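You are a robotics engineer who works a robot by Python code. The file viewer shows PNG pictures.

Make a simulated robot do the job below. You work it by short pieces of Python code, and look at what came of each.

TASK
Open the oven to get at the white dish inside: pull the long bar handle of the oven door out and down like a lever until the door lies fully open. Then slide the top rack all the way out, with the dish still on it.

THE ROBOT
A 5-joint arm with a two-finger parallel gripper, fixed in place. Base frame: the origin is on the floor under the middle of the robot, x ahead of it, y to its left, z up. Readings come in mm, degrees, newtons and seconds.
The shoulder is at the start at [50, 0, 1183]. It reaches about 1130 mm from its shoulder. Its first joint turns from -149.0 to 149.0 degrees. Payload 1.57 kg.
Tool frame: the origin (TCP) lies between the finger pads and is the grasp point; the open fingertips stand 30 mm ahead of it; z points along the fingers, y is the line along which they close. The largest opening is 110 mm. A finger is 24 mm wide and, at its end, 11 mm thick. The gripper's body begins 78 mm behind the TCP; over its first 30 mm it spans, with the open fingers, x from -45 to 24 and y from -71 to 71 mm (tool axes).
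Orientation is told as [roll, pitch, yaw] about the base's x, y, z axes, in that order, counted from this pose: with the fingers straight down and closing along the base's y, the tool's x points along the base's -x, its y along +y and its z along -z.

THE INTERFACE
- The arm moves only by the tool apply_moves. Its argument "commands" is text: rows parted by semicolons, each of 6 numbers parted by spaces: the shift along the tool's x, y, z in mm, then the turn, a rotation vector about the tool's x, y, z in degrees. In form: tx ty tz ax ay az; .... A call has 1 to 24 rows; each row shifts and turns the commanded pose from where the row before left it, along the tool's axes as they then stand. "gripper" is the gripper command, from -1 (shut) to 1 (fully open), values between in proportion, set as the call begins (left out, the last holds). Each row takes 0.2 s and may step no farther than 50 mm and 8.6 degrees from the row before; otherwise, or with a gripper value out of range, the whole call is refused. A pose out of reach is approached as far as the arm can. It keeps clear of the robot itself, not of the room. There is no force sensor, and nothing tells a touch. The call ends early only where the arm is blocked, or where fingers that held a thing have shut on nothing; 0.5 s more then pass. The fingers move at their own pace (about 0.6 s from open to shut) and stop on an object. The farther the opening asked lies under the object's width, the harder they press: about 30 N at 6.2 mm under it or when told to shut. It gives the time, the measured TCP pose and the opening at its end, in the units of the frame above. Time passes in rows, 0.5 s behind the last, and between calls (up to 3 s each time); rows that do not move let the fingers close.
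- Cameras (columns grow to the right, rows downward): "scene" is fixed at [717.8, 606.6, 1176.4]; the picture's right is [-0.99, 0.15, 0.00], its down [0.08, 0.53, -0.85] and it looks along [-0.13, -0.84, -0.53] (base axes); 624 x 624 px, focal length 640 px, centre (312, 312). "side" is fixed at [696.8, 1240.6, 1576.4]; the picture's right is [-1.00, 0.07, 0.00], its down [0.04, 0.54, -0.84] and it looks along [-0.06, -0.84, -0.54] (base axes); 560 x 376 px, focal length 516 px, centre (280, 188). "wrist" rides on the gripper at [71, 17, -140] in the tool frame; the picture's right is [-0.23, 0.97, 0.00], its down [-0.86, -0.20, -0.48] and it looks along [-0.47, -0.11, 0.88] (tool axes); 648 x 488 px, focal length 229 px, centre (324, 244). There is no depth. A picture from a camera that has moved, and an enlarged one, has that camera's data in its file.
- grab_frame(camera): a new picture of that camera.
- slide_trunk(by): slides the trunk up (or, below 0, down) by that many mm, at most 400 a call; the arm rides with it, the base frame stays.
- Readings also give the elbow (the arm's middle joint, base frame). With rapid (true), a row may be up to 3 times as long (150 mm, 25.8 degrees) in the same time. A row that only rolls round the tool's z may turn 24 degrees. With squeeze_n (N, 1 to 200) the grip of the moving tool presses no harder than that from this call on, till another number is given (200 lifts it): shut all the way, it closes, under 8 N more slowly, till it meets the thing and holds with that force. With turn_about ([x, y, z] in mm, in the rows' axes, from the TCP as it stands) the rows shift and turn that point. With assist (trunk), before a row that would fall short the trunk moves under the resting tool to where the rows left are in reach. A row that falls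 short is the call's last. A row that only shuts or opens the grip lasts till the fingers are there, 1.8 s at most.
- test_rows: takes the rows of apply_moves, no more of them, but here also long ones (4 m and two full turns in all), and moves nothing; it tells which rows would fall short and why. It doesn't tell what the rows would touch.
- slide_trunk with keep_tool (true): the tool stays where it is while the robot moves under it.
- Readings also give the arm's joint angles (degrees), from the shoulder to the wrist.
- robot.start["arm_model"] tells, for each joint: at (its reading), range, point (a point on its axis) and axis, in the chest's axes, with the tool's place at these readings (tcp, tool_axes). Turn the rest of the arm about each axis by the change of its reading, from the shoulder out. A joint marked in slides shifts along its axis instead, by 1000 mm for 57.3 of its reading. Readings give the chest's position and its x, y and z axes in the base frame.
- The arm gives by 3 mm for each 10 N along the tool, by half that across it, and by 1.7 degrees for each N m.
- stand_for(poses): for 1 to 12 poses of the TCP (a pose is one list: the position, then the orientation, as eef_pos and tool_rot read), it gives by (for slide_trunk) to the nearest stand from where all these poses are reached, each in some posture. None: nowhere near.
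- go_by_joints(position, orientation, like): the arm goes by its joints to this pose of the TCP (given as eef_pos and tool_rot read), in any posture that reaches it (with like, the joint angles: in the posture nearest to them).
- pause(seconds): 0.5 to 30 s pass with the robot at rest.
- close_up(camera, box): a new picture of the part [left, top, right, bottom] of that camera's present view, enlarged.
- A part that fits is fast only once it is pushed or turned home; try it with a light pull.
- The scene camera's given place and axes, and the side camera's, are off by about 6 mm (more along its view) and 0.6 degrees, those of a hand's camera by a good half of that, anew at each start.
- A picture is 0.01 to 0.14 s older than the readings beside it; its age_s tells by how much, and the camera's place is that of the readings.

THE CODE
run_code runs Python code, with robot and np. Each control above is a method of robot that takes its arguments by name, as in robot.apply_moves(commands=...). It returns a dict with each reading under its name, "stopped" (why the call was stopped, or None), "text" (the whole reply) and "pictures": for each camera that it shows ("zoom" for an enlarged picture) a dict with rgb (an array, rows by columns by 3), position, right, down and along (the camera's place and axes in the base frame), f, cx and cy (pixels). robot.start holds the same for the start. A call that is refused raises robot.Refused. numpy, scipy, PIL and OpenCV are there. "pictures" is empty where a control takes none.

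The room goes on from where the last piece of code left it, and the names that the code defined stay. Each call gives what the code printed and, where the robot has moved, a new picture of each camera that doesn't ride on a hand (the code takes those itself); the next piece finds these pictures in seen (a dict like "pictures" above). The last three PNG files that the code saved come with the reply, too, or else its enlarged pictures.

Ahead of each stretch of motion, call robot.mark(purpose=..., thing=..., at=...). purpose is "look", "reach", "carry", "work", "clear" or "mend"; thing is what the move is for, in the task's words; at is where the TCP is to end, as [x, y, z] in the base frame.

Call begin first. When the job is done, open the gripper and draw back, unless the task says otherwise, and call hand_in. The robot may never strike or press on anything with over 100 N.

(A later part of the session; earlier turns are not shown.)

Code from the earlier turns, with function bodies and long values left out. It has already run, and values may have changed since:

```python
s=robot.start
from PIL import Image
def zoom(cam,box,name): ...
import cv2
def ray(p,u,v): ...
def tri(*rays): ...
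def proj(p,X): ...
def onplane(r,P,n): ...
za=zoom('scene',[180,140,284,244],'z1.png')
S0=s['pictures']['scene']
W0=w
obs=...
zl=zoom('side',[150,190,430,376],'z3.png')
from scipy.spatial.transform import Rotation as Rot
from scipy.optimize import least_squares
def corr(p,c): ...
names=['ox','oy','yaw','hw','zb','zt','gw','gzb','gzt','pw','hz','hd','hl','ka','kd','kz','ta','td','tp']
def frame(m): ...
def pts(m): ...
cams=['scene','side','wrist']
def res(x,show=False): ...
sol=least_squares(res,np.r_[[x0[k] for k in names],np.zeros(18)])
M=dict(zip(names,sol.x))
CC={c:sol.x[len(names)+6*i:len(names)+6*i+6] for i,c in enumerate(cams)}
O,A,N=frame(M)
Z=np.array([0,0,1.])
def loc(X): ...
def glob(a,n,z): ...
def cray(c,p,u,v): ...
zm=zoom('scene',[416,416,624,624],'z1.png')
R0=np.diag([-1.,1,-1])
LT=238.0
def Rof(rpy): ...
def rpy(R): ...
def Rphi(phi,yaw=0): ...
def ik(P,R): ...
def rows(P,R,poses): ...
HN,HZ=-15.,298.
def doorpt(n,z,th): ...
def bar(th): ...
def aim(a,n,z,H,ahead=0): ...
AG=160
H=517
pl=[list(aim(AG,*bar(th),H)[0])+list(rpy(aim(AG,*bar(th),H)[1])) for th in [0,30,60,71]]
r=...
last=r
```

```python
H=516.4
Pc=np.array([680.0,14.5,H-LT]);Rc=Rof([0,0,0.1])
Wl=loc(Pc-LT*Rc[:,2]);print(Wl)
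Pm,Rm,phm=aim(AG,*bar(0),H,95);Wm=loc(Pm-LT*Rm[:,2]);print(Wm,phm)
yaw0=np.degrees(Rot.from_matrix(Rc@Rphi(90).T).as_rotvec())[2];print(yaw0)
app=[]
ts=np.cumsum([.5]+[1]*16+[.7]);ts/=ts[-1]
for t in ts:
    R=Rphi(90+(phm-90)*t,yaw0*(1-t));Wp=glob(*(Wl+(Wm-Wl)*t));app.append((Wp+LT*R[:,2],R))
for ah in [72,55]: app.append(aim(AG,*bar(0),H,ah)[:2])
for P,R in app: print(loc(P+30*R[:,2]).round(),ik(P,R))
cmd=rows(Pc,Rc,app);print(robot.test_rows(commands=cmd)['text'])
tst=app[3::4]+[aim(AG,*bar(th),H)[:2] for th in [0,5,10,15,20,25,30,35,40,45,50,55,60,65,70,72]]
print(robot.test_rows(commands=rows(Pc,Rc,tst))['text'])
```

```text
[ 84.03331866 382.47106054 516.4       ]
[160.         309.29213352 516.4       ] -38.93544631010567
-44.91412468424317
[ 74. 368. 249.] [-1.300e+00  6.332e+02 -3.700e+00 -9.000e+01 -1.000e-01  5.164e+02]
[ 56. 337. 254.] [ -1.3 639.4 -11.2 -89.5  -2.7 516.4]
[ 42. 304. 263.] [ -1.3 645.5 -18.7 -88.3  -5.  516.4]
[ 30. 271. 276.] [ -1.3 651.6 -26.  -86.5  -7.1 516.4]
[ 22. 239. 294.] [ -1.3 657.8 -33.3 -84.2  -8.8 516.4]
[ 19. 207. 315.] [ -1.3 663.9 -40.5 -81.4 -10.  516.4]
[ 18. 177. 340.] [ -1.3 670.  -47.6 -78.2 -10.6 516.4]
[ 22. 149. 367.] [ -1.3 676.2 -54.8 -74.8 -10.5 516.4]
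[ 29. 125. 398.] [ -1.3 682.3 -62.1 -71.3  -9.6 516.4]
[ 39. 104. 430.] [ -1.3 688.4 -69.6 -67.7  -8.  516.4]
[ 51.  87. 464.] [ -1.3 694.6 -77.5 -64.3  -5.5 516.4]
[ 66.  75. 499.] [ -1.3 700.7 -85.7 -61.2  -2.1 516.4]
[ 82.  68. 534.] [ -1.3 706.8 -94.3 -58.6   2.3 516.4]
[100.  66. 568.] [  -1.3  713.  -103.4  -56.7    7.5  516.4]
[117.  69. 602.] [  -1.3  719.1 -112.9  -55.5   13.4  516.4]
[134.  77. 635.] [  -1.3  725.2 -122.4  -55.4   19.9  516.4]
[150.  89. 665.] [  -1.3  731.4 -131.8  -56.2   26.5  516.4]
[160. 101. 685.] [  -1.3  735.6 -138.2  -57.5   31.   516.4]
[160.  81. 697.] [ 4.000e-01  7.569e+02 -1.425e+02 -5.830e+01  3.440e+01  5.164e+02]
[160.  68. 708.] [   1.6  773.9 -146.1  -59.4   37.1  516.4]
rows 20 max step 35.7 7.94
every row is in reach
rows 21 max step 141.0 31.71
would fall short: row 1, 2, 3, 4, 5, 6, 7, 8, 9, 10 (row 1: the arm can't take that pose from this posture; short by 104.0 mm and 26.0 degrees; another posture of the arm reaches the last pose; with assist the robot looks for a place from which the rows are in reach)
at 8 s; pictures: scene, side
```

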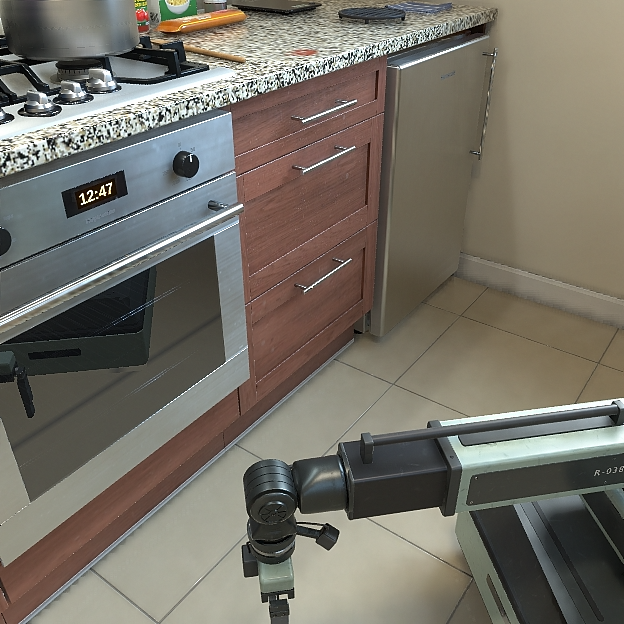

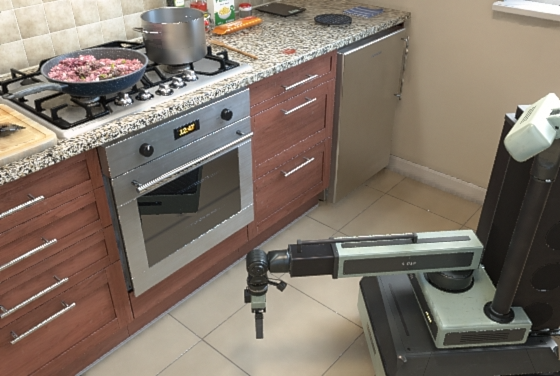

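```python
def go(poses,**kw):
    global Pc,Rc,last
    cmd=rows(Pc,Rc,poses)
    r=robot.apply_moves(commands=cmd,**kw);last=r
    Pc,Rc=poses[-1]
    Pm_=np.array(r['eef_pos']);Rm_=Rof(r['tool_rot'])
    print(r['text']);print('stopped',r['stopped'])
    print('local',loc(Pm_).round(1),'cmd',loc(Pc).round(1),'err tool',(Rc.T@(Pm_-Pc)).round(1),np.degrees(Rot.from_matrix(Rc.T@Rm_).as_rotvec()).round(2))
    return r
def zat(cam,X,half,name,marks=(),lines=()):
    p0=robot.grab_frame(camera=cam)['pictures'][cam];h,w_=p0['rgb'].shape[:2]
    u,v=proj(corr(p0,CC[cam]),X);hx=half;hy=half*h/w_
    u=np.clip(u,hx,w_-hx);v=np.clip(v,hy,h-hy)
    p=robot.close_up(camera=cam,box=[int(round(t)) for t in (u-hx,v-hy,u+hx,v+hy)])['pictures']['zoom']
    q=corr(p,CC[cam]);draw(q,name,marks,lines);return q
def draw(q,name,marks=(),lines=(),k=1):
    im=np.ascontiguousarray(q['rgb']).copy()
    if k!=1: im=cv2.resize(im,None,fx=k,fy=k,interpolation=cv2.INTER_CUBIC)
    for X in marks:
        u,v=proj(q,X)*k;cv2.circle(im,(int(round(u)),int(round(v))),3,(255,0,0),1,cv2.LINE_AA)
    for X,Y in lines:
        for t in np.linspace(0,1,40):
            Q=X+(Y-X)*t
            if (Q-q['position'])@q['along']>5:
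                u,v=proj(q,Q)*k
                if abs(u)<5000 and abs(v)<5000: cv2.circle(im,(int(round(u)),int(round(v))),1,(0,255,0),-1,cv2.LINE_AA)
    Image.fromarray(im).save(name)
r=go(app,gripper=-0.27)
tips=[Pc+Rc@np.array([x,y,30]) for x in(-12,12) for y in(-31,-20,20,31)]
L=[(glob(-250,*bar(0)),glob(250,*bar(0)))]
q1=zat('wrist',Pc+30*Rc[:,2],140,'z1.png',tips,L)
q2=zat('side',Pc-30*Rc[:,2],70,'z2.png',tips,L)
q3=zat('scene',Pc-30*Rc[:,2],110,'z3.png',tips,L)
```

```text
rows 20 max step 35.7 7.94
clock: 12.7
eef_pos: [940.6, -140.8, 686.6]
tool_rot: [-135.7, 0.2, 45.0]
grip_width: 40.3
joint angles: [1.7, 0.0, 0.0, 14.5, -146.3, -59.3, 37.2]
elbow: [722.6, -20.7, 518.2]
joints allow a turn about the tool's z of: [130.0, -210.0]
trunk travel left (down, up): [-11.0, 959.0]
chest position: [1.1, -0.3, 516.3]
chest axes: [[1.0, 0.0, -0.0001], [0.0, 1.0, 0.0], [0.0001, 0.0, 1.0]]
stopped None
local [158.4  88.4 686.6] cmd [160.   88.8 686.4] err tool [1.6 0.1 0.4] [ 0.12 -0.13 -0.15]
at 13 s; pictures: scene, side, z1.png, z2.png, z3.png
```

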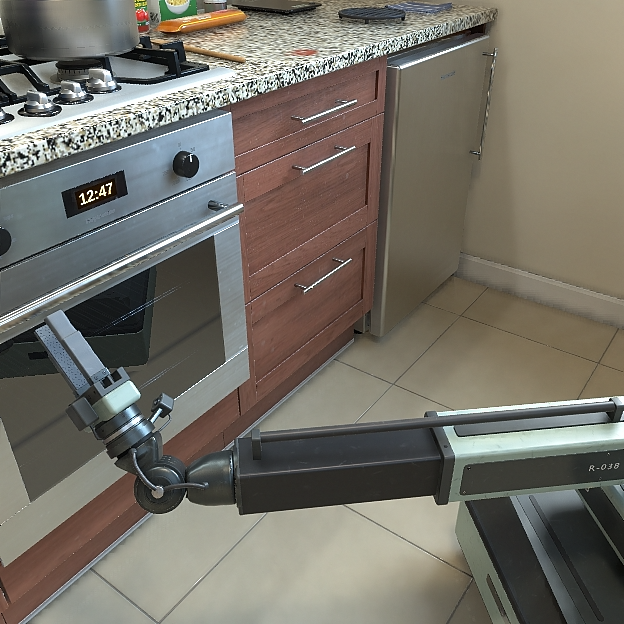

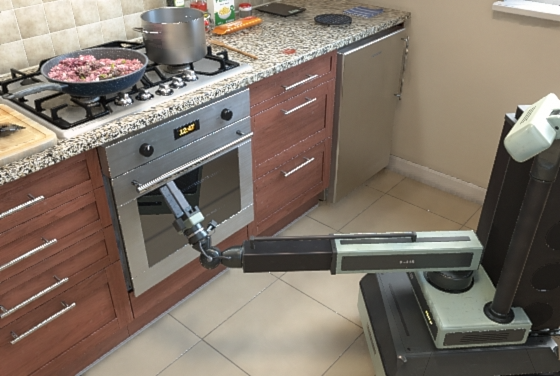

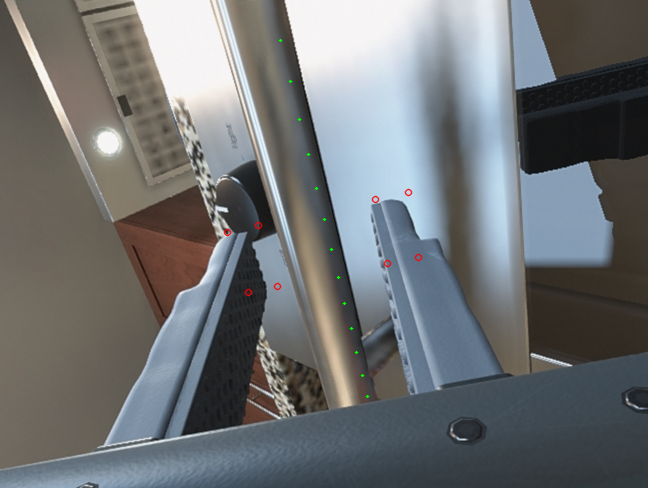

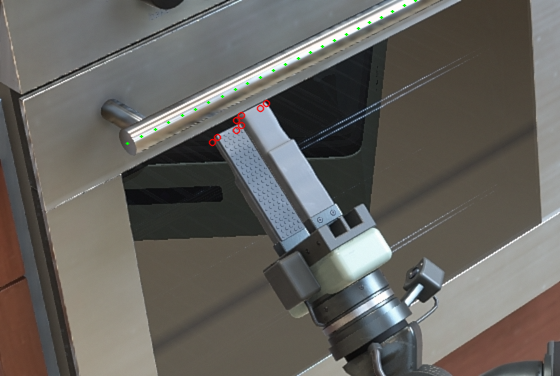

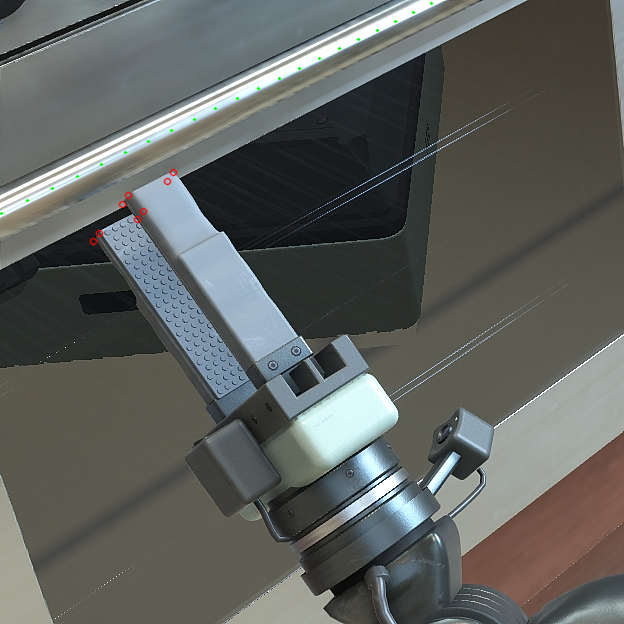

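```python
W1=robot.grab_frame(camera='wrist')['pictures']['wrist']
Image.fromarray(W1['rgb']).resize((1296,976),Image.LANCZOS).save('z1.png')
print({a:b for a,b in W1.items() if a!='rgb'})
zp=zoom('wrist',[240,140,420,276],'z2.png')
zq=zoom('scene',[10,280,114,384],'z3.png')
P1,R1=Pc.copy(),Rc.copy();Pm1=np.array(last['eef_pos']);Rm1=Rof(last['tool_rot'])
print(Rm1.T@(W1['position']-Pm1), Rof(s['tool_rot']).T@(W0['position']-np.array(s['eef_pos'])))
```

```text
{'position': array([ 828.8, -128.8,  574.5]), 'right': array([ 0.6516, -0.3328, -0.6816]), 'down': array([ 0.2661,  0.9418, -0.2055]), 'along': array([ 0.7103, -0.0474,  0.7022]), 'f': 229.1, 'cx': 324.0, 'cy': 244.0, 'age_s': 0.136}
z2.png (488, 648, 3) {'position': array([ 828.8, -128.8,  574.5]), 'right': array([ 0.6516, -0.3328, -0.6816]), 'down': array([ 0.2661,  0.9418, -0.2055]), 'along': array([ 0.7103, -0.0474,  0.7022]), 'f': 822.2, 'cx': 302.5, 'cy': 373.2, 'age_s': 0.136}
z3.png (624, 624, 3) {'position': array([ 717.8,  606.6, 1176.4]), 'right': array([-0.9882,  0.153 ,  0.    ]), 'down': array([ 0.0814,  0.526 , -0.8466]), 'along': array([-0.1295, -0.8366, -0.5322]), 'f': 3839.8, 'cx': 1812.0, 'cy': 192.0, 'age_s': 0.126}
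[  70.17752481   15.81230629 -141.5441132 ] [  71.27074442   16.82441648 -141.2       ]
at 13 s; pictures: z1.png, z2.png, z3.png
```

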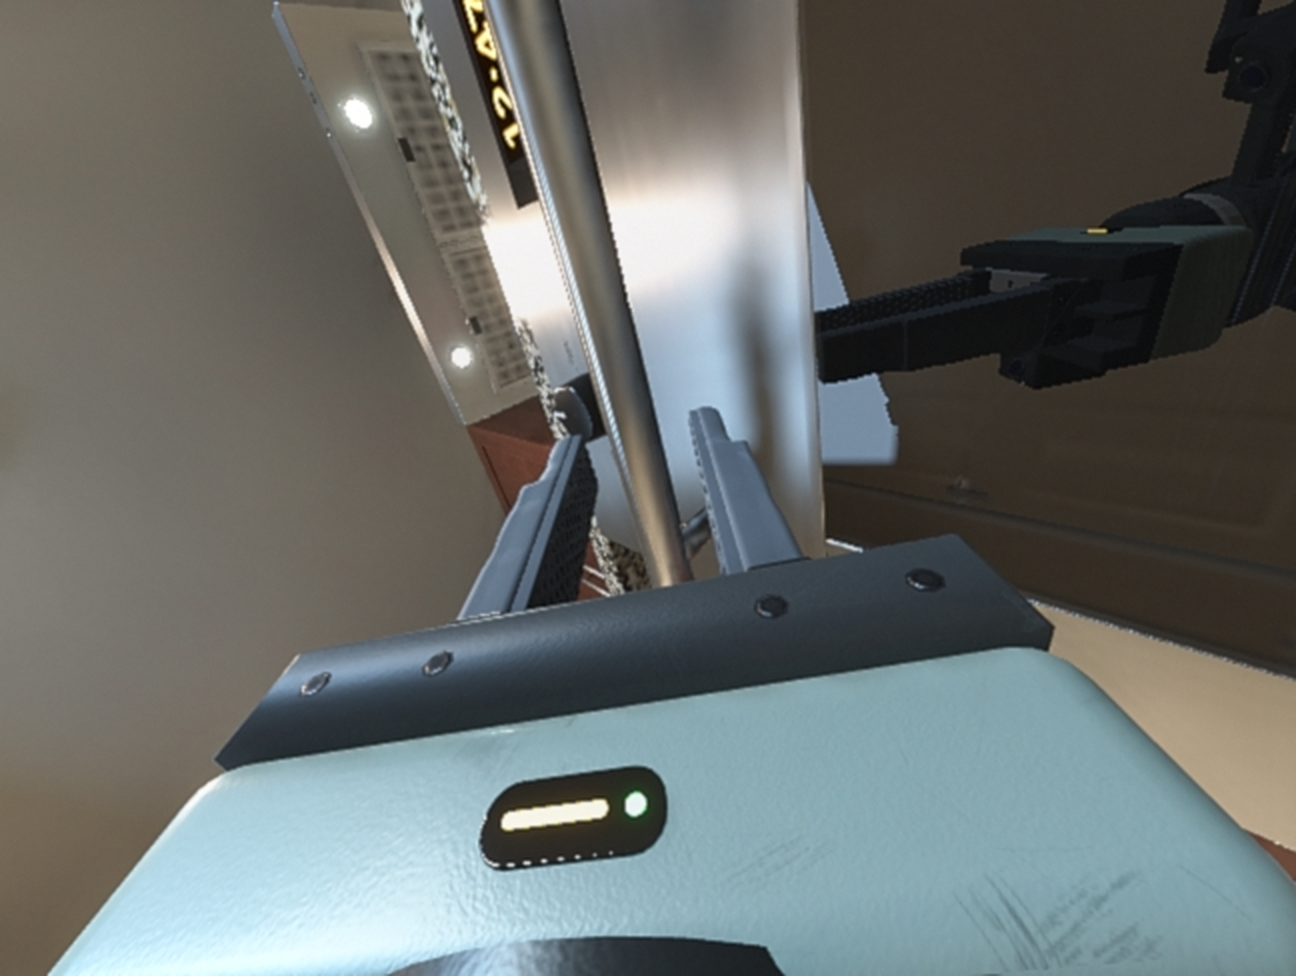

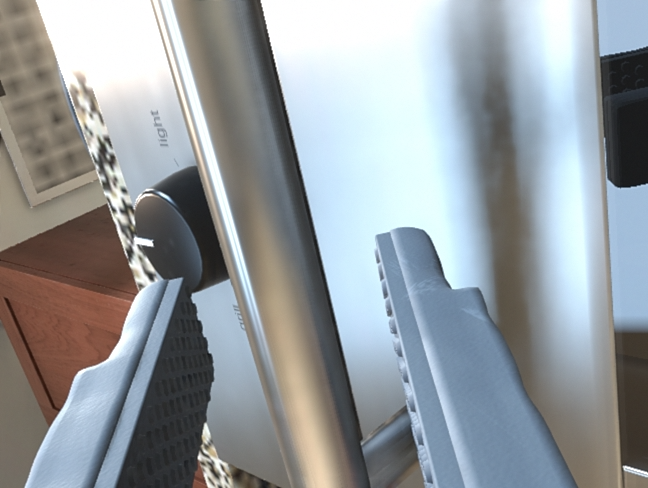

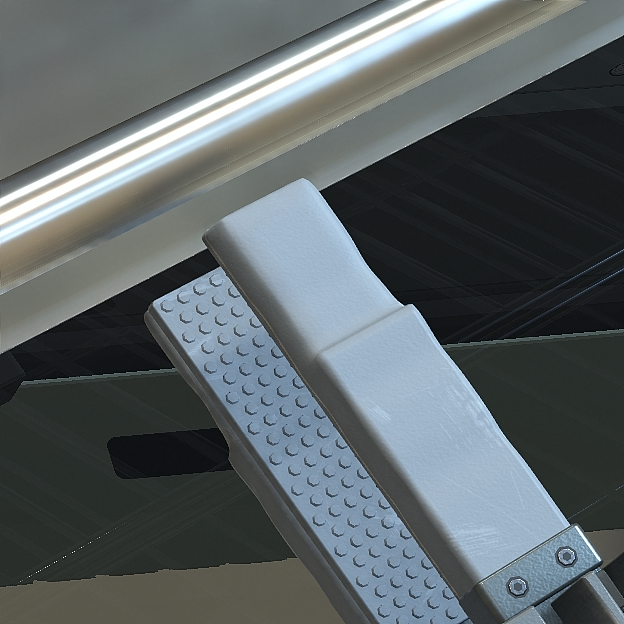

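```python
def orth(B):
    U,_,Vt=np.linalg.svd(B);return U@Vt
Bm=orth(Rm1.T@np.array([W1['right'],W1['down'],W1['along']]).T+Rof(s['tool_rot']).T@np.array([W0['right'],W0['down'],W0['along']]).T)
pm=np.array([70.9,16.8,-140.3])
def wcam(p,P,R,c):
    q=dict(p);q['position']=P+R@pm;q['right'],q['down'],q['along']=(R@Bm).T
    return corr(q,c)
Pst=np.array([680.0,14.7,945.3]);Rst=Rof([0,0,0.05])
Pp1=(P1+Pm1)/2
def linedist(r,X,a):
    o,d=r;c=np.cross(d,a);c/=np.linalg.norm(c);return (X-o)@c
nn=len(names)
def res2(x,show=False):
    m=dict(zip(names,x));C={c:x[nn+6*i:nn+6*i+6] for i,c in enumerate(cams)}
    t0=x[nn+18:nn+24];t1=x[nn+24:nn+30];rb=x[nn+30]
    T0=(Pst+t0[:3],Rot.from_rotvec(np.radians(t0[3:])).as_matrix()@Rst)
    T1=(Pp1+t1[:3],Rot.from_rotvec(np.radians(t1[3:])).as_matrix()@Rm1)
    P=pts(m);out=[];O_,A_,N_=frame(m)
    for k,o in obs.items():
        for c,p,u,v in o:
            q=wcam(p,*T0,C[c]) if c=='wrist' else corr(p,C[c])
            e=proj(q,P[k])-[u,v]
            sg=1.0 if k!='tip' else 8
            if k.startswith(('post','end')): sg=3
            if p is W0 or p is S0: sg=0.5
            out+=list(e/sg)
    ex=[]
    qw=wcam(zp,*T1,C['wrist']);qs=corr(zq,C['scene']);q0=wcam(W0,*T0,C['wrist'])
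    f=lambda T,v:T[0]+T[1]@np.array(v)
    ex+=list((proj(qw,f(T1,[11.5,-20.5,29.5]))-[182,279])/4)+list((proj(qw,f(T1,[11.5,20.5,29.5]))-[376,236])/4)
    ex+=list((proj(q0,f(T0,[11.5,-55.4,29.5]))-[248.5,227])/1.5)+list((proj(q0,f(T0,[11.5,55.4,29.5]))-[391,196.5])/1.5)
    ex+=list((proj(qs,f(T1,[-11.5,20.5,29.5]))-[152,304])/4)+list((proj(qs,f(T1,[-11.5,-20.5,29.5]))-[203,236])/4)
    for q,uvs in[(qw,[(151,0),(289,487),(261,0),(368,487)]),(qs,[(0,180),(378,0),(0,293),(582,0)])]:
        for u,v in uvs: ex.append((abs(linedist(ray(q,u,v),P['endR'],A_))-rb)/0.4)
    for u,v in[(595,0),(622,487)]: ex.append(linedist(ray(qw,u,v),P['gTR'],A_)/1.5)
    if show: print(np.round(ex,1), np.abs(out).max())
    out+=ex
    for c in cams:
        ff=0.55 if c=='wrist' else 1
        out+=list(C[c]/(ff*np.array([4,4,8,.4,.4,.4])))
    out+=list(t0/[.8,.8,.8,.15,.15,.15])+list(t1/[.8,.8,.8,.15,.15,.15])
    return np.array(out)
sol2=least_squares(res2,np.r_[sol.x,np.zeros(12),11])
res2(sol2.x,True)
M2=dict(zip(names,sol2.x));CC2={c:sol2.x[nn+6*i:nn+6*i+6] for i,c in enumerate(cams)}
sd=np.sqrt(np.diag(np.linalg.inv(sol2.jac.T@sol2.jac)))
for i,k in enumerate(names):print(k,round(M[k],1),round(M2[k],1),round(sd[i],1))
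print({c:v.round(2) for c,v in CC2.items()},sol2.x[nn+18:].round(2))
print(loc(pts(M2)['endL']),loc(pts(M2)['postL']))
```

```text
[ 0.7 -0.2 -1.   0.3  0.2 -0.1 -0.8 -0.4  0.4 -0.6 -0.4  0.4  0.4  0.8
  1.5 -0.6 -0.3 -0.4  0.1 -1.4 -0.6 -0. ] 1.748193613315948
ox 891.1 890.9 0.9
oy -315.3 -310.4 1.2
yaw 45.0 45.2 0.1
hw 299.0 297.6 0.7
zb 287.4 289.6 1.3
zt 766.2 766.6 0.8
gw 229.6 228.5 0.5
gzb 372.5 374.4 1.1
gzt 665.3 666.1 0.8
pw 229.9 228.7 0.9
hz 725.7 726.7 0.7
hd 50.3 50.2 0.7
hl 250.5 249.2 1.0
ka -169.4 -168.5 1.7
kd 25.1 25.2 1.9
kz 826.9 827.1 1.3
ta 119.5 118.4 0.9
td 106.7 104.7 1.3
tp 453.6 452.9 0.7
{'scene': array([ 5.03, -1.54, -1.64, -0.4 , -0.11,  0.09]), 'side': array([ 2.66, -0.28,  4.33,  0.07, -0.01,  0.01]), 'wrist': array([ 2.02, -2.76,  3.52, -0.08,  0.19, -0.17])} [-4.000e-02  2.400e-01  2.200e-01 -1.000e-02 -9.000e-02 -5.000e-02
  4.300e-01 -3.000e-01 -4.000e-01 -4.000e-02  8.000e-02 -1.000e-01
  1.077e+01]
[252.35211188  54.37714005 726.67255862] [232.00910909   4.14997027 726.67255862]
at 13 s; pictures: none, as the robot has not moved
```

```python
M,CC=M2,CC2;O,A,N=frame(M)
ps=[aim(AG,*bar(0),H,ah)[:2] for ah in [48,37,25,14,5,0]]
print(ik(*ps[-1]))
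t=robot.test_rows(commands=rows(Pc,Rc,ps+[aim(AG,*bar(th),H)[:2] for th in np.arange(4,72.1,4)]));print(t['text'])
if 'every row' in t['text']:
    r=go(ps)
    L=[(glob(-250,*bar(0)),glob(250,*bar(0)))]
    q1=zat('wrist',Pc+30*Rc[:,2],140,'z1.png',[],L)
    q2=zat('side',Pc-30*Rc[:,2],70,'z2.png',[],[])
```

```text
[   5.6  843.2 -161.5  -68.7   47.3  516.4]
rows 24 max step 30.3 8.64
every row is in reach
rows 6 max step 12.1 3.47
clock: 14.3
eef_pos: [967.2, -161.9, 726.2]
tool_rot: [-152.1, 0.1, 44.9]
grip_width: 40.3
joint angles: [5.6, 0.0, 0.0, 18.5, -161.4, -68.7, 47.0]
elbow: [789.0, -72.1, 517.3]
joints allow a turn about the tool's z of: [120.0, -220.0]
trunk travel left (down, up): [-11.0, 959.0]
chest position: [-0.2, 0.9, 517.6]
chest axes: [[1.0, 0.0, -0.0001], [0.0, 1.0, 0.0], [0.0001, 0.0, 1.0]]
stopped None
local [159.1  50.7 726.2] cmd [160.   50.2 726.7] err tool [ 0.9 -0.2 -0.6] [ 0.03  0.03 -0.27]
at 14 s; pictures: scene, side, z1.png, z2.png
```

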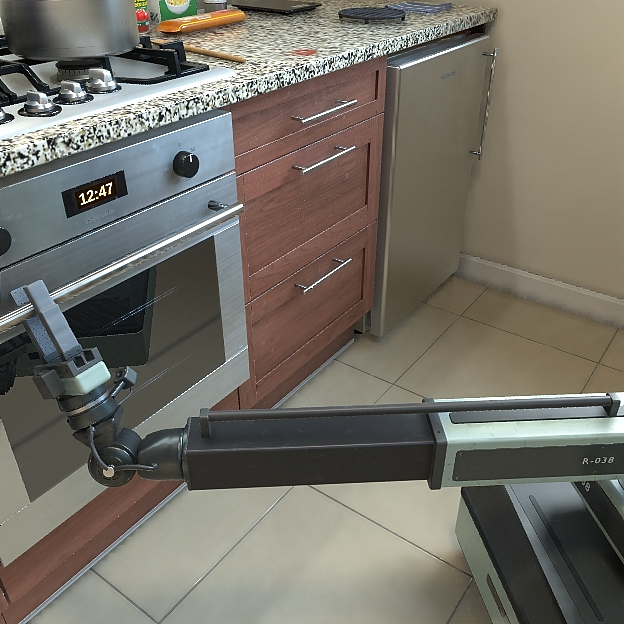

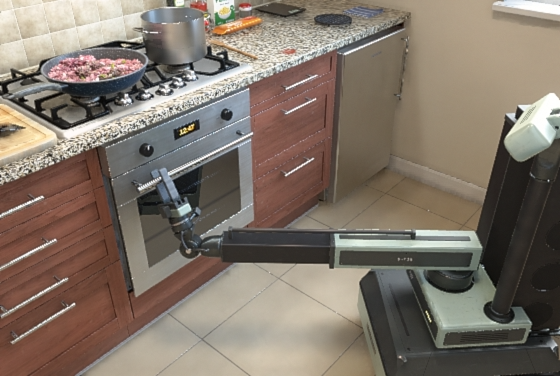

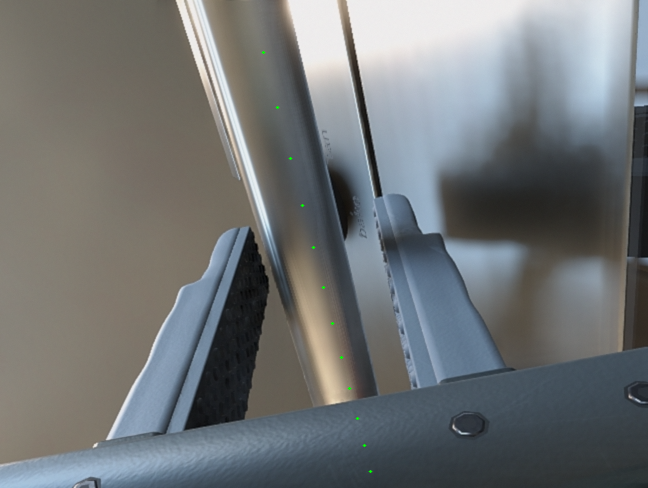

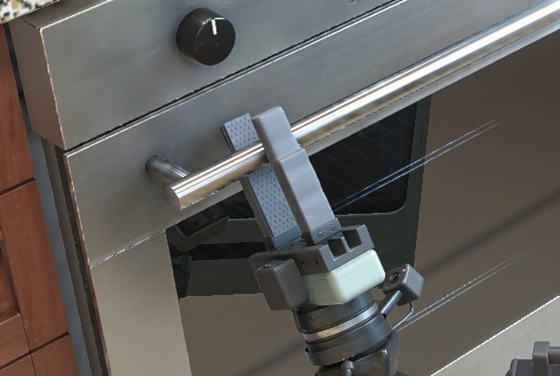

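```python
r=go([(Pc,Rc)],gripper=-1,squeeze_n=20)
if 15<r['grip_width']<26:
    robot.mark(purpose='work',thing='long bar handle of the oven door',at=[float(v) for v in glob(AG,*bar(71))])
    r=go([aim(AG,*bar(th),H)[:2] for th in [0.6,1.8,3.5,5.5,7.5,9.5,11.5,13.5,15,16]])
    ya=zoom('scene',[190,320,294,424],'z1.png')
    yb=zoom('scene',[0,490,104,594],'z2.png')
    q1=zat('wrist',Pc+30*Rc[:,2],140,'z3.png',[],[(glob(-250,*bar(16)),glob(250,*bar(16)))])
```

```text
rows 1 max step 0.0 0.0
clock: 15.9
eef_pos: [967.1, -161.6, 726.2]
tool_rot: [-152.0, -0.1, 44.9]
grip_width: 21.7
joint angles: [5.6, 0.0, 0.0, 18.5, -161.4, -68.7, 47.1]
elbow: [789.0, -72.1, 517.3]
joints allow a turn about the tool's z of: [120.0, -220.0]
trunk travel left (down, up): [-11.0, 959.0]
chest position: [-0.2, 0.9, 517.6]
chest axes: [[1.0, 0.0, -0.0001], [0.0, 1.0, 0.0], [0.0001, 0.0, 1.0]]
stopped None
local [159.3  50.9 726.2] cmd [160.   50.2 726.7] err tool [ 0.7 -0.4 -0.8] [-0.07  0.21 -0.18]
rows 10 max step 15.1 2.11
clock: 18.3
eef_pos: [885.8, -82.1, 692.1]
tool_rot: [-137.8, 0.0, 44.9]
grip_width: 21.6
joint angles: [-2.6, 0.0, 0.0, 11.7, -146.2, -63.0, 34.0]
elbow: [674.0, 30.2, 515.0]
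joints allow a turn about the tool's z of: [130.0, -200.0]
trunk travel left (down, up): [-11.0, 959.0]
chest position: [0.0, 0.8, 517.5]
chest axes: [[1.0, 0.0, -0.0004], [0.0, 1.0, 0.0003], [0.0004, -0.0003, 1.0]]
stopped None
local [158.3 164.6 692.1] cmd [160.  165.8 692.1] err tool [1.7 0.9 0.8] [ 0.22  0.17 -0.19]
z1.png (624, 624, 3) {'position': array([ 717.8,  606.6, 1176.4]), 'right': array([-0.9882,  0.153 ,  0.    ]), 'down': array([ 0.0814,  0.526 , -0.8466]), 'along': array([-0.1295, -0.8366, -0.5322]), 'f': 3839.8, 'cx': 732.0, 'cy': -48.0, 'age_s': 0.126}
z2.png (624, 624, 3) {'position': array([ 717.8,  606.6, 1176.4]), 'right': array([-0.9882,  0.153 ,  0.    ]), 'down': array([ 0.0814,  0.526 , -0.8466]), 'along': array([-0.1295, -0.8366, -0.5322]), 'f': 3839.8, 'cx': 1872.0, 'cy': -1068.0, 'age_s': 0.126}
at 18 s; pictures: scene, side, z1.png, z2.png, z3.png
```

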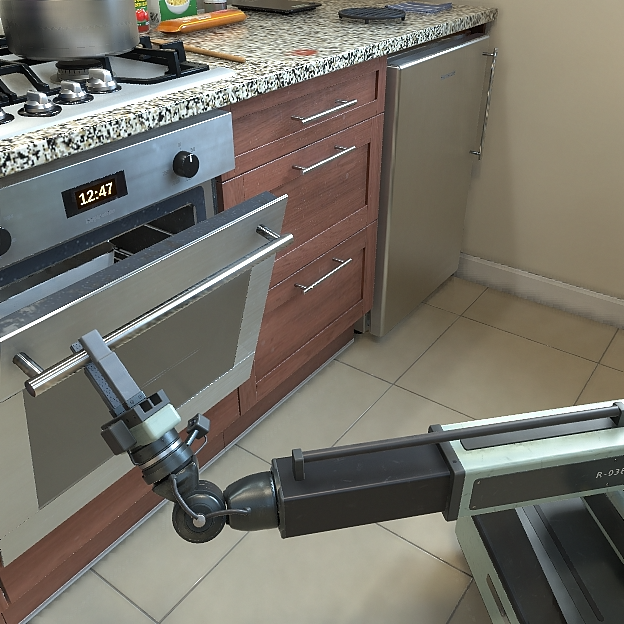

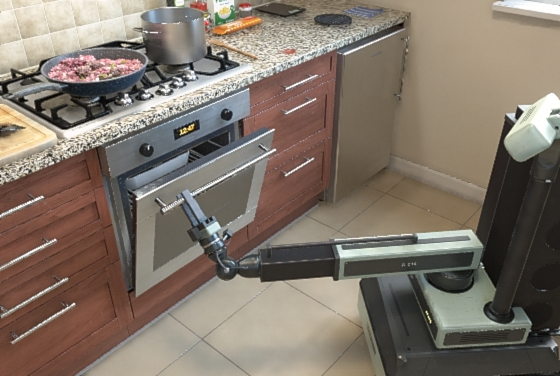

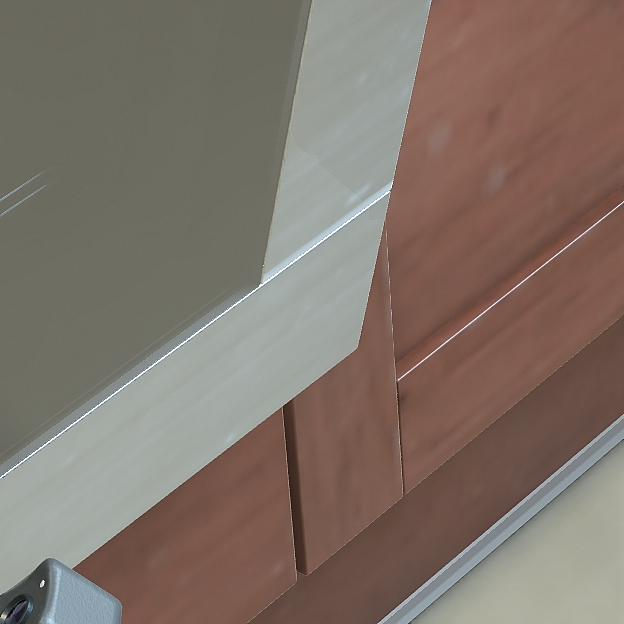

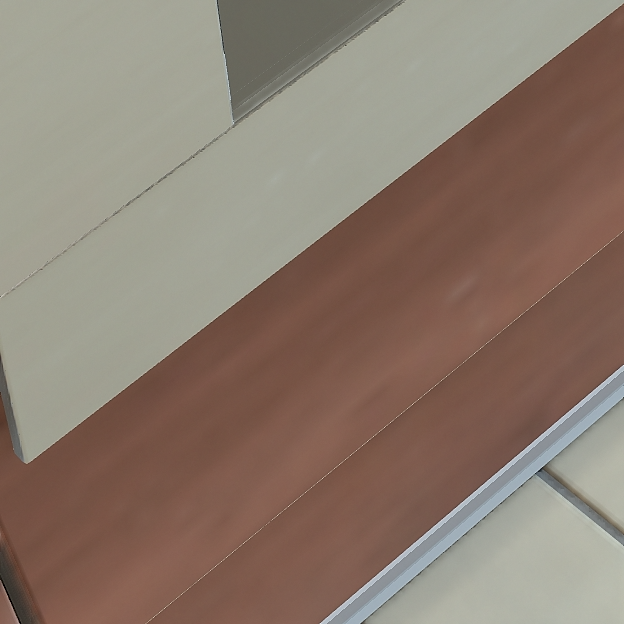

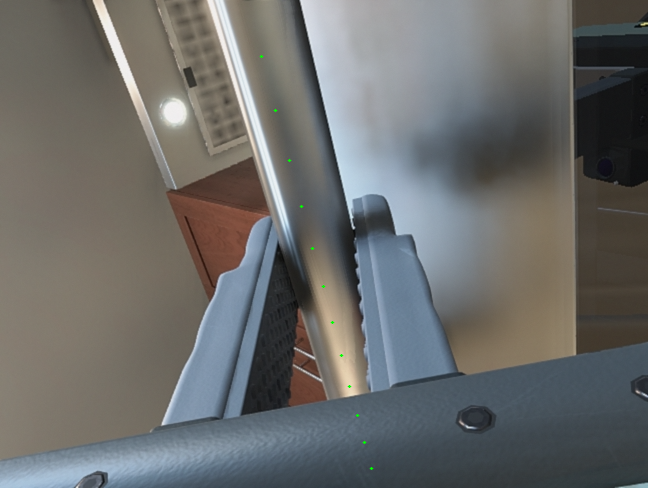

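```python
def onA(c,p,u,v,a): return loc(onplane(cray(c,p,u,v),glob(a,0,0),A))
for p,uv0,uv1,a in[(ya,(359,347),(358,347.5),-M['hw']),(yb,(28,463),(27,464),M['hw']),(ya,(216,255),(262,284),-M['gw']),(yb,(184,77),(233,124),M['gw'])]:
    print(onA('scene',p,*uv0,a).round(1),onA('scene',p,*uv1,a).round(1))
yc=zoom('scene',[210,170,314,274],'z1.png')
yd=zoom('scene',[10,310,114,414],'z2.png')
ye=zoom('scene',[0,150,230,380],'z3.png')
```

```text
[-297.6    0.   289.6] [-297.6   -0.5  289.1]
[297.6  -0.6 288.8] [297.6  -1.7 287.5]
[-228.5    0.5  374.7] [-228.5   21.6  371.5]
[2.285e+02 3.000e-01 3.749e+02] [228.5  20.4 370.4]
z1.png (624, 624, 3) {'position': array([ 717.8,  606.6, 1176.4]), 'right': array([-0.9882,  0.153 ,  0.    ]), 'down': array([ 0.0814,  0.526 , -0.8466]), 'along': array([-0.1295, -0.8366, -0.5322]), 'f': 3839.8, 'cx': 612.0, 'cy': 852.0, 'age_s': 0.126}
z2.png (624, 624, 3) {'position': array([ 717.8,  606.6, 1176.4]), 'right': array([-0.9882,  0.153 ,  0.    ]), 'down': array([ 0.0814,  0.526 , -0.8466]), 'along': array([-0.1295, -0.8366, -0.5322]), 'f': 3839.8, 'cx': 1812.0, 'cy': 12.0, 'age_s': 0.126}
z3.png (624, 624, 3) {'position': array([ 717.8,  606.6, 1176.4]), 'right': array([-0.9882,  0.153 ,  0.    ]), 'down': array([ 0.0814,  0.526 , -0.8466]), 'along': array([-0.1295, -0.8366, -0.5322]), 'f': 1736.3, 'cx': 846.5, 'cy': 439.5, 'age_s': 0.126}
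at 18 s; pictures: z1.png, z2.png, z3.png
```

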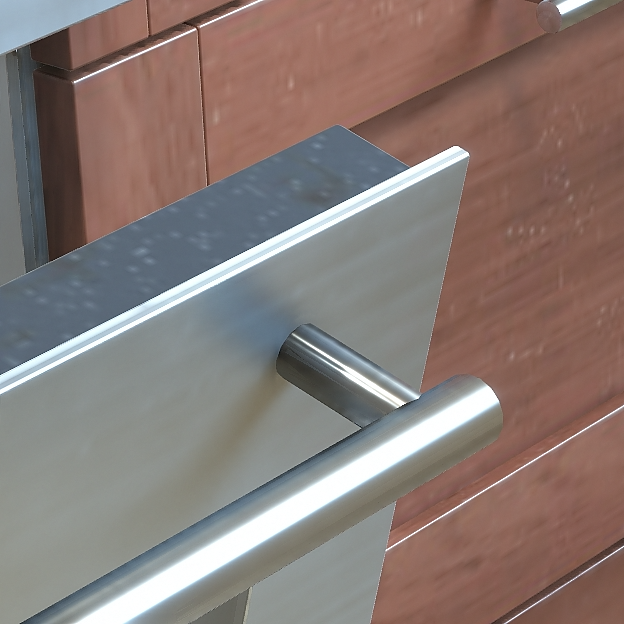

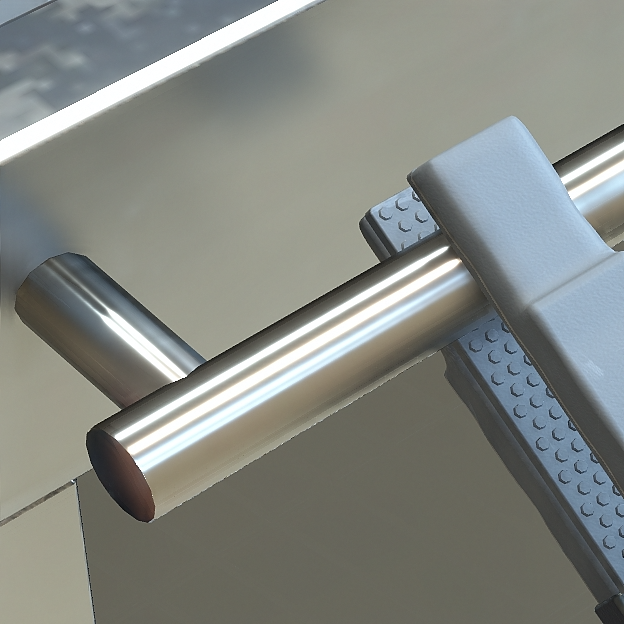

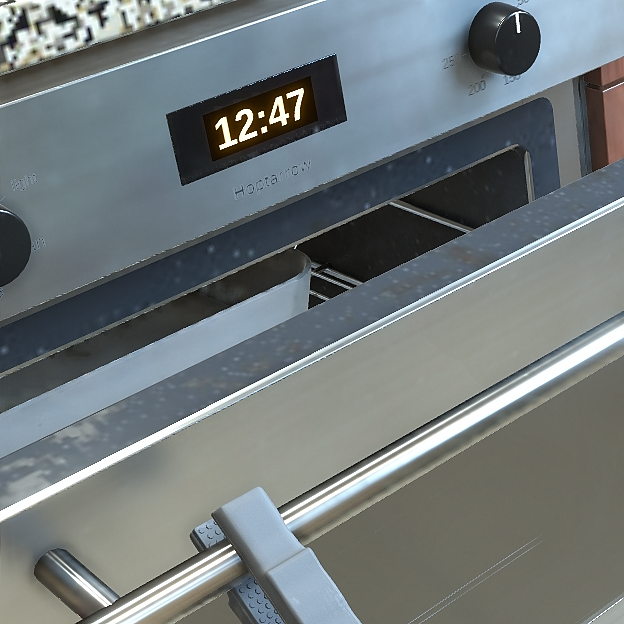

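```python
pr=[(onA('scene',za,332,191,-M['hw']),onA('scene',yc,469,155,-M['hw']))]
for p,uv0,uv1,a in[(ya,(359,347),(358,347.5),-M['hw']),(yb,(28,463),(27,464),M['hw']),(ya,(216,255),(262,284),-M['gw']),(yb,(184,77),(233,124),M['gw'])]:
    pr.append((onA('scene',p,*uv0,a),onA('scene',p,*uv1,a)))
def rh(x):
    global HN,HZ
    HN,HZ=x[:2]
    return np.concatenate([np.array(doorpt(p[1],p[2],x[2]))-q[1:] for p,q in pr])
sh=least_squares(rh,[0,290,15]);print(sh.x,rh(sh.x).round(1))
print('bar model',bar(sh.x[2]),'seen',onA('scene',yd,121,474,M['hl']))
print('inner slab corner',[onA('scene',yc,338,125,a).round(1) for a in(-297,-290,-285)])
b=glob(AG,*bar(sh.x[2]));print('bar in tool',Rc.T@(b-Pc))
for th in[20,30,40,50,60,65,68,70,71,72,73,74]:
  for ah in [5,15]:
    P,R,phi=aim(AG,*bar(th),H,ah);c=R.T@(glob(AG,*doorpt(0,M['zt'],th))-P)
    print(th,ah,np.round(bar(th)),round(phi,1),round(phi+th,1),'door corner in tool',c.round(1),ik(P,R)[1])
# finger profile from the wrist picture (side face x=+12)
qw=wcam(zp,np.zeros(3),np.eye(3),CC['wrist'])
for uv in[(376,236),(428,233),(450,288),(479,289),(489,315),(520,385),(524,410),(566,487)]:
    print(onplane(ray(qw,*uv),[11,0,0],[1,0,0]).round(1))
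```

```text
[ -4.50301299 292.93708106  14.89402836] [ 0.   0.5 -0.5 -0.6 -0.1  0.4 -0.2 -0.9  0.8  0.5]
bar model (np.float64(159.82500365594808), np.float64(698.0454656816534)) seen [249.16926546 162.157547   699.70041517]
inner slab corner [array([-297. ,   72.2,  746.9]), array([-290. ,   78.1,  750.6]), array([-285. ,   82.4,  753.2])]
bar in tool [9.73285628e-15 4.09656973e-01 8.42658058e+00]
20 5 [195. 682.] -42.9 -22.9 door corner in tool [ -0.  -17.2  66.7] 692.3
20 15 [195. 682.] -40.8 -20.8 door corner in tool [ -0.  -19.4  76.1] 683.8
30 5 [260. 641.] -30.9 -0.9 door corner in tool [  0.  -39.1  55.8] 635.9
30 15 [260. 641.] -29.6 0.4 door corner in tool [  0.  -40.3  64.9] 629.7
40 5 [316. 590.] -17.6 22.4 door corner in tool [  0.  -56.   36.2] 596.2
40 15 [316. 590.] -16.9 23.1 door corner in tool [  0.  -56.4  45.5] 591.6
50 5 [363. 530.] -3.2 46.8 door corner in tool [ -0.  -63.9  10.2] 572.7
50 15 [363. 530.] -3.0 47.0 door corner in tool [  0.  -63.9  20.1] 569.1
60 5 [398. 462.] 12.8 72.8 door corner in tool [ -0.  -59.7 -18.3] 562.4
60 15 [398. 462.] 12.3 72.3 door corner in tool [ -0.  -59.9  -7.8] 559.2
65 5 [412. 427.] 21.7 86.7 door corner in tool [  0.  -52.4 -31.9] 561.7
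65 15 [412. 427.] 20.8 85.8 door corner in tool [  0.  -53.  -21.1] 558.4
68 5 [418. 405.] 27.4 95.4 door corner in tool [ -0.  -46.2 -39.4] 562.9
68 15 [418. 405.] 26.2 94.2 door corner in tool [ -0.  -47.1 -28.4] 559.4
70 5 [422. 390.] 31.4 101.4 door corner in tool [  0.  -41.3 -44. ] 564.4
70 15 [422. 390.] 30.0 100.0 door corner in tool [  0.  -42.5 -33. ] 560.7
71 5 [423. 382.] 33.5 104.5 door corner in tool [ -0.  -38.6 -46.1] 565.4
71 15 [423. 382.] 32.0 103.0 door corner in tool [ -0.  -39.9 -35.1] 561.6
72 5 [425. 375.] 35.6 107.6 door corner in tool [  0.  -35.8 -48.2] 566.7
72 15 [425. 375.] 34.0 106.0 door corner in tool [  0.  -37.3 -37.2] 562.7
73 5 [426. 367.] 37.8 110.8 door corner in tool [ -0.  -32.7 -50.1] 568.1
73 15 [426. 367.] 36.1 109.1 door corner in tool [  0.  -34.4 -39.1] 563.9
74 5 [428. 360.] 40.1 114.1 door corner in tool [  0.  -29.5 -51.9] 569.8
74 15 [428. 360.] 38.2 112.2 door corner in tool [  0.  -31.4 -40.9] 565.4
[11.  21.4 31.1]
[11.  31.9 26.2]
[11.  31.8 -2.9]
[11.  36.3 -5.7]
[ 11.   35.9 -16.2]
[ 11.   35.6 -38.8]
[ 11.   34.6 -45. ]
[ 11.   35.3 -61.7]
at 18 s; pictures: none, as the robot has not moved
```

```python
ths=[16,17.8]+list(np.arange(20,65.1,2.5))+[67,68]
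ps=[aim(AG,*bar(th),H,np.interp(th,[15,21,45,62],[7,3,5,10]))[:2] for th in ths]
t=robot.test_rows(commands=rows(Pc,Rc,ps));print(t['text'])
def doorlines(th):
    c=[glob(a,*doorpt(0,z,th)) for a,z in[(-M['hw'],M['zb']),(-M['hw'],M['zt']),(M['hw'],M['zt']),(M['hw'],M['zb'])]]
    return [(c[i],c[i+1]) for i in range(3)]
if 'every row' in t['text']:
    r=go(ps)
    q1=zat('wrist',Pc+30*Rc[:,2],200,'z1.png',[],[(glob(-250,*bar(68)),glob(250,*bar(68)))]+doorlines(68))
    q2=zat('side',Pc-30*Rc[:,2],70,'z2.png',[],doorlines(68))
```

```text
rows 23 max step 19.4 4.41
every row is in reach
rows 23 max step 19.4 4.41
clock: 23.3
eef_pos: [701.9, 104.3, 410.7]
tool_rot: [-63.3, -0.1, 45.0]
grip_width: 21.7
joint angles: [-27.0, 0.0, 0.0, 2.4, -62.1, -73.9, -8.3]
elbow: [463.9, 209.1, 518.6]
joints allow a turn about the tool's z of: [180.0, -160.0]
trunk travel left (down, up): [-11.0, 959.0]
chest position: [-0.1, 0.9, 517.5]
chest axes: [[1.0, 0.0, -0.0002], [0.0, 1.0, -0.0001], [0.0002, 0.0001, 1.0]]
stopped None
local [160.7 426.5 410.7] cmd [160.  427.1 409.2] err tool [-0.7 -1.6 -0.1] [0.07 0.09 0.16]
at 23 s; pictures: scene, side, z1.png, z2.png
```

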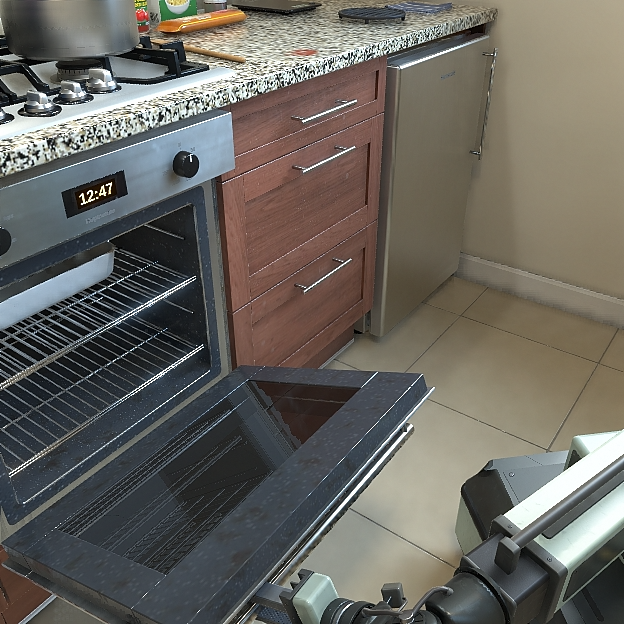

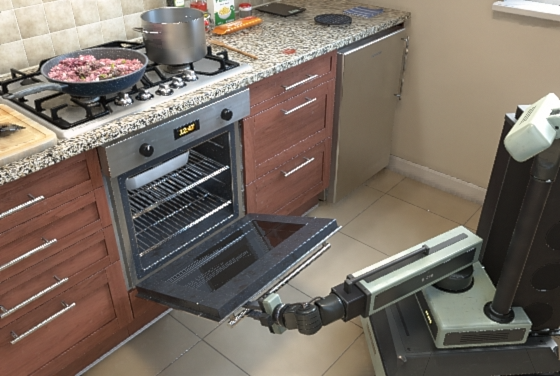

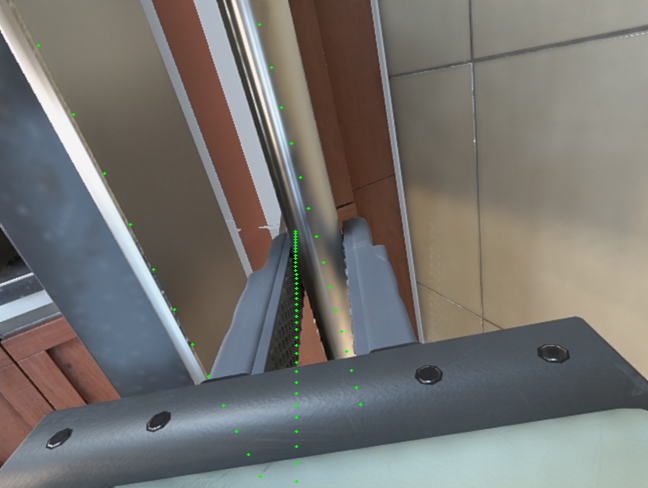

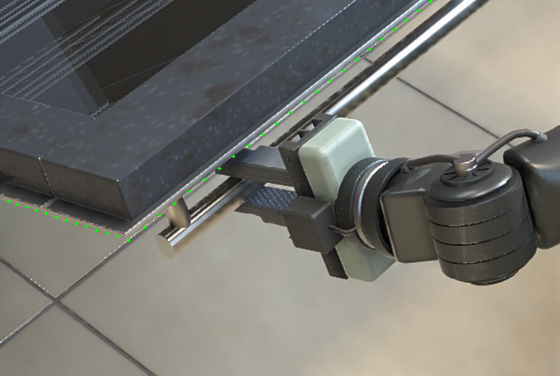

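```python
ps=[aim(AG,*bar(th),H,ah)[:2] for th,ah in[(68.8,10.5),(70.2,11.5),(71.6,12.5),(72.7,13.5),(73.2,14)]]
r=go(ps)
if r['stopped'] is None:
    robot.mark(purpose='clear',thing='long bar handle of the oven door',at=[float(v) for v in aim(AG,*bar(73.2),H,93)[0]])
    def off(ah,dy):
        n,z=bar(73.2);ph=np.radians(aim(AG,n,z,H,ah)[2])
        return aim(AG,n+dy*np.sin(ph),z-dy*np.cos(ph),H,ah)[:2]
    r=go([off(14,0),off(14,1),off(14,2)],gripper=-0.46)
    q1=zat('wrist',Pc+30*Rc[:,2],200,'z1.png',[],[(glob(-250,*bar(73.2)),glob(250,*bar(73.2)))]+doorlines(73.2)[1:2])
    q2=zat('side',Pc-30*Rc[:,2],70,'z2.png',[],doorlines(73.2))
```

```text
rows 5 max step 10.0 2.69
clock: 24.7
eef_pos: [694.9, 111.7, 375.4]
tool_rot: [-53.6, 0.0, 45.2]
grip_width: 21.9
joint angles: [-25.8, 0.0, 0.0, 2.6, -52.0, -74.5, -11.7]
elbow: [471.1, 201.4, 516.9]
joints allow a turn about the tool's z of: [180.0, -160.0]
trunk travel left (down, up): [-11.0, 959.0]
chest position: [-0.1, 0.9, 517.5]
chest axes: [[1.0, 0.0, -0.0003], [0.0, 1.0, 0.0], [0.0003, 0.0, 1.0]]
stopped None
local [161.1 436.7 375.4] cmd [160.  437.8 374.3] err tool [-1.1 -1.5  0.2] [ 0.26 -0.04 -0.03]
rows 3 max step 0.9 0.23
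clock: 26.4
eef_pos: [693.0, 114.5, 373.1]
tool_rot: [-52.9, 0.1, 45.1]
grip_width: 29.4
joint angles: [-26.0, 0.0, 0.0, 2.6, -51.3, -74.8, -11.8]
elbow: [471.7, 203.1, 516.4]
joints allow a turn about the tool's z of: [180.0, -160.0]
trunk travel left (down, up): [-11.0, 959.0]
chest position: [-0.1, 0.9, 517.3]
chest axes: [[1.0, 0.0, -0.0002], [0.0, 1.0, -0.0001], [0.0002, 0.0001, 1.0]]
stopped None
local [161.7 440.  373.1] cmd [160.  438.9 372.8] err tool [-1.7  0.4 -1.1] [ 0.01  0.1  -0.05]
at 26 s; pictures: scene, side, z1.png, z2.png
```

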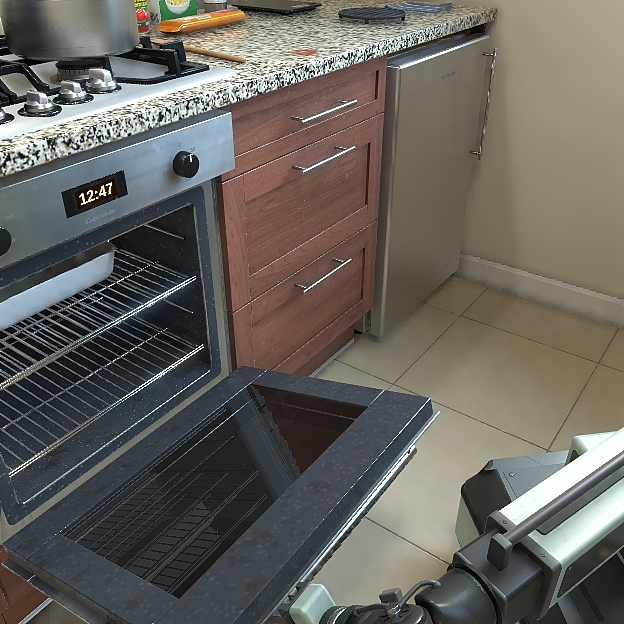

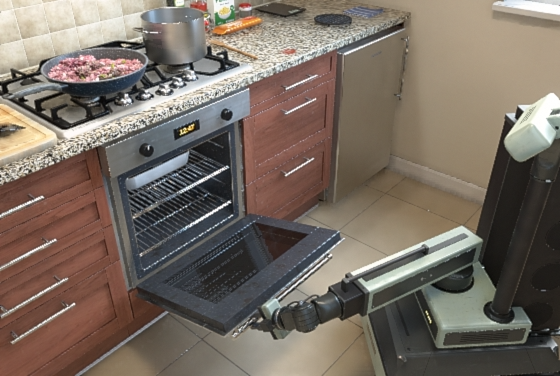

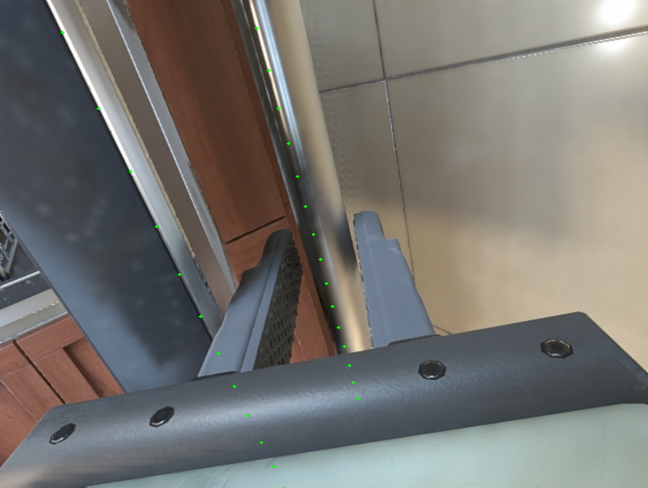

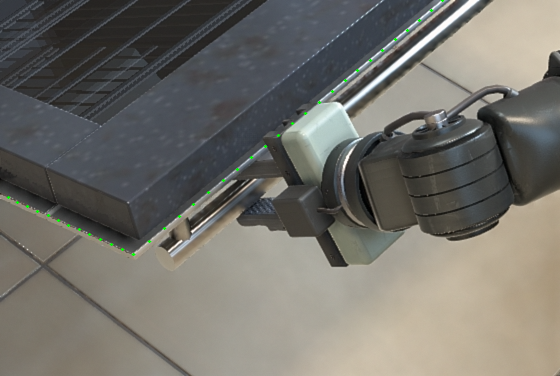

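```python
yf=zoom('wrist',[240,160,420,296],'z1.png')
yg=zoom('scene',[360,370,464,474],'z2.png')
```

```text
z1.png (488, 648, 3) {'position': array([555.5, 149.2, 443.5]), 'right': array([-0.2549,  0.5757, -0.7769]), 'down': array([0.4194, 0.7897, 0.4476]), 'along': array([ 0.8712, -0.2118, -0.4427]), 'f': 822.2, 'cx': 302.5, 'cy': 301.4, 'age_s': 0.122}
z2.png (624, 624, 3) {'position': array([ 717.8,  606.6, 1176.4]), 'right': array([-0.9882,  0.153 ,  0.    ]), 'down': array([ 0.0814,  0.526 , -0.8466]), 'along': array([-0.1295, -0.8366, -0.5322]), 'f': 3839.8, 'cx': -288.0, 'cy': -348.0, 'age_s': 0.111}
at 26 s; pictures: z1.png, z2.png
```

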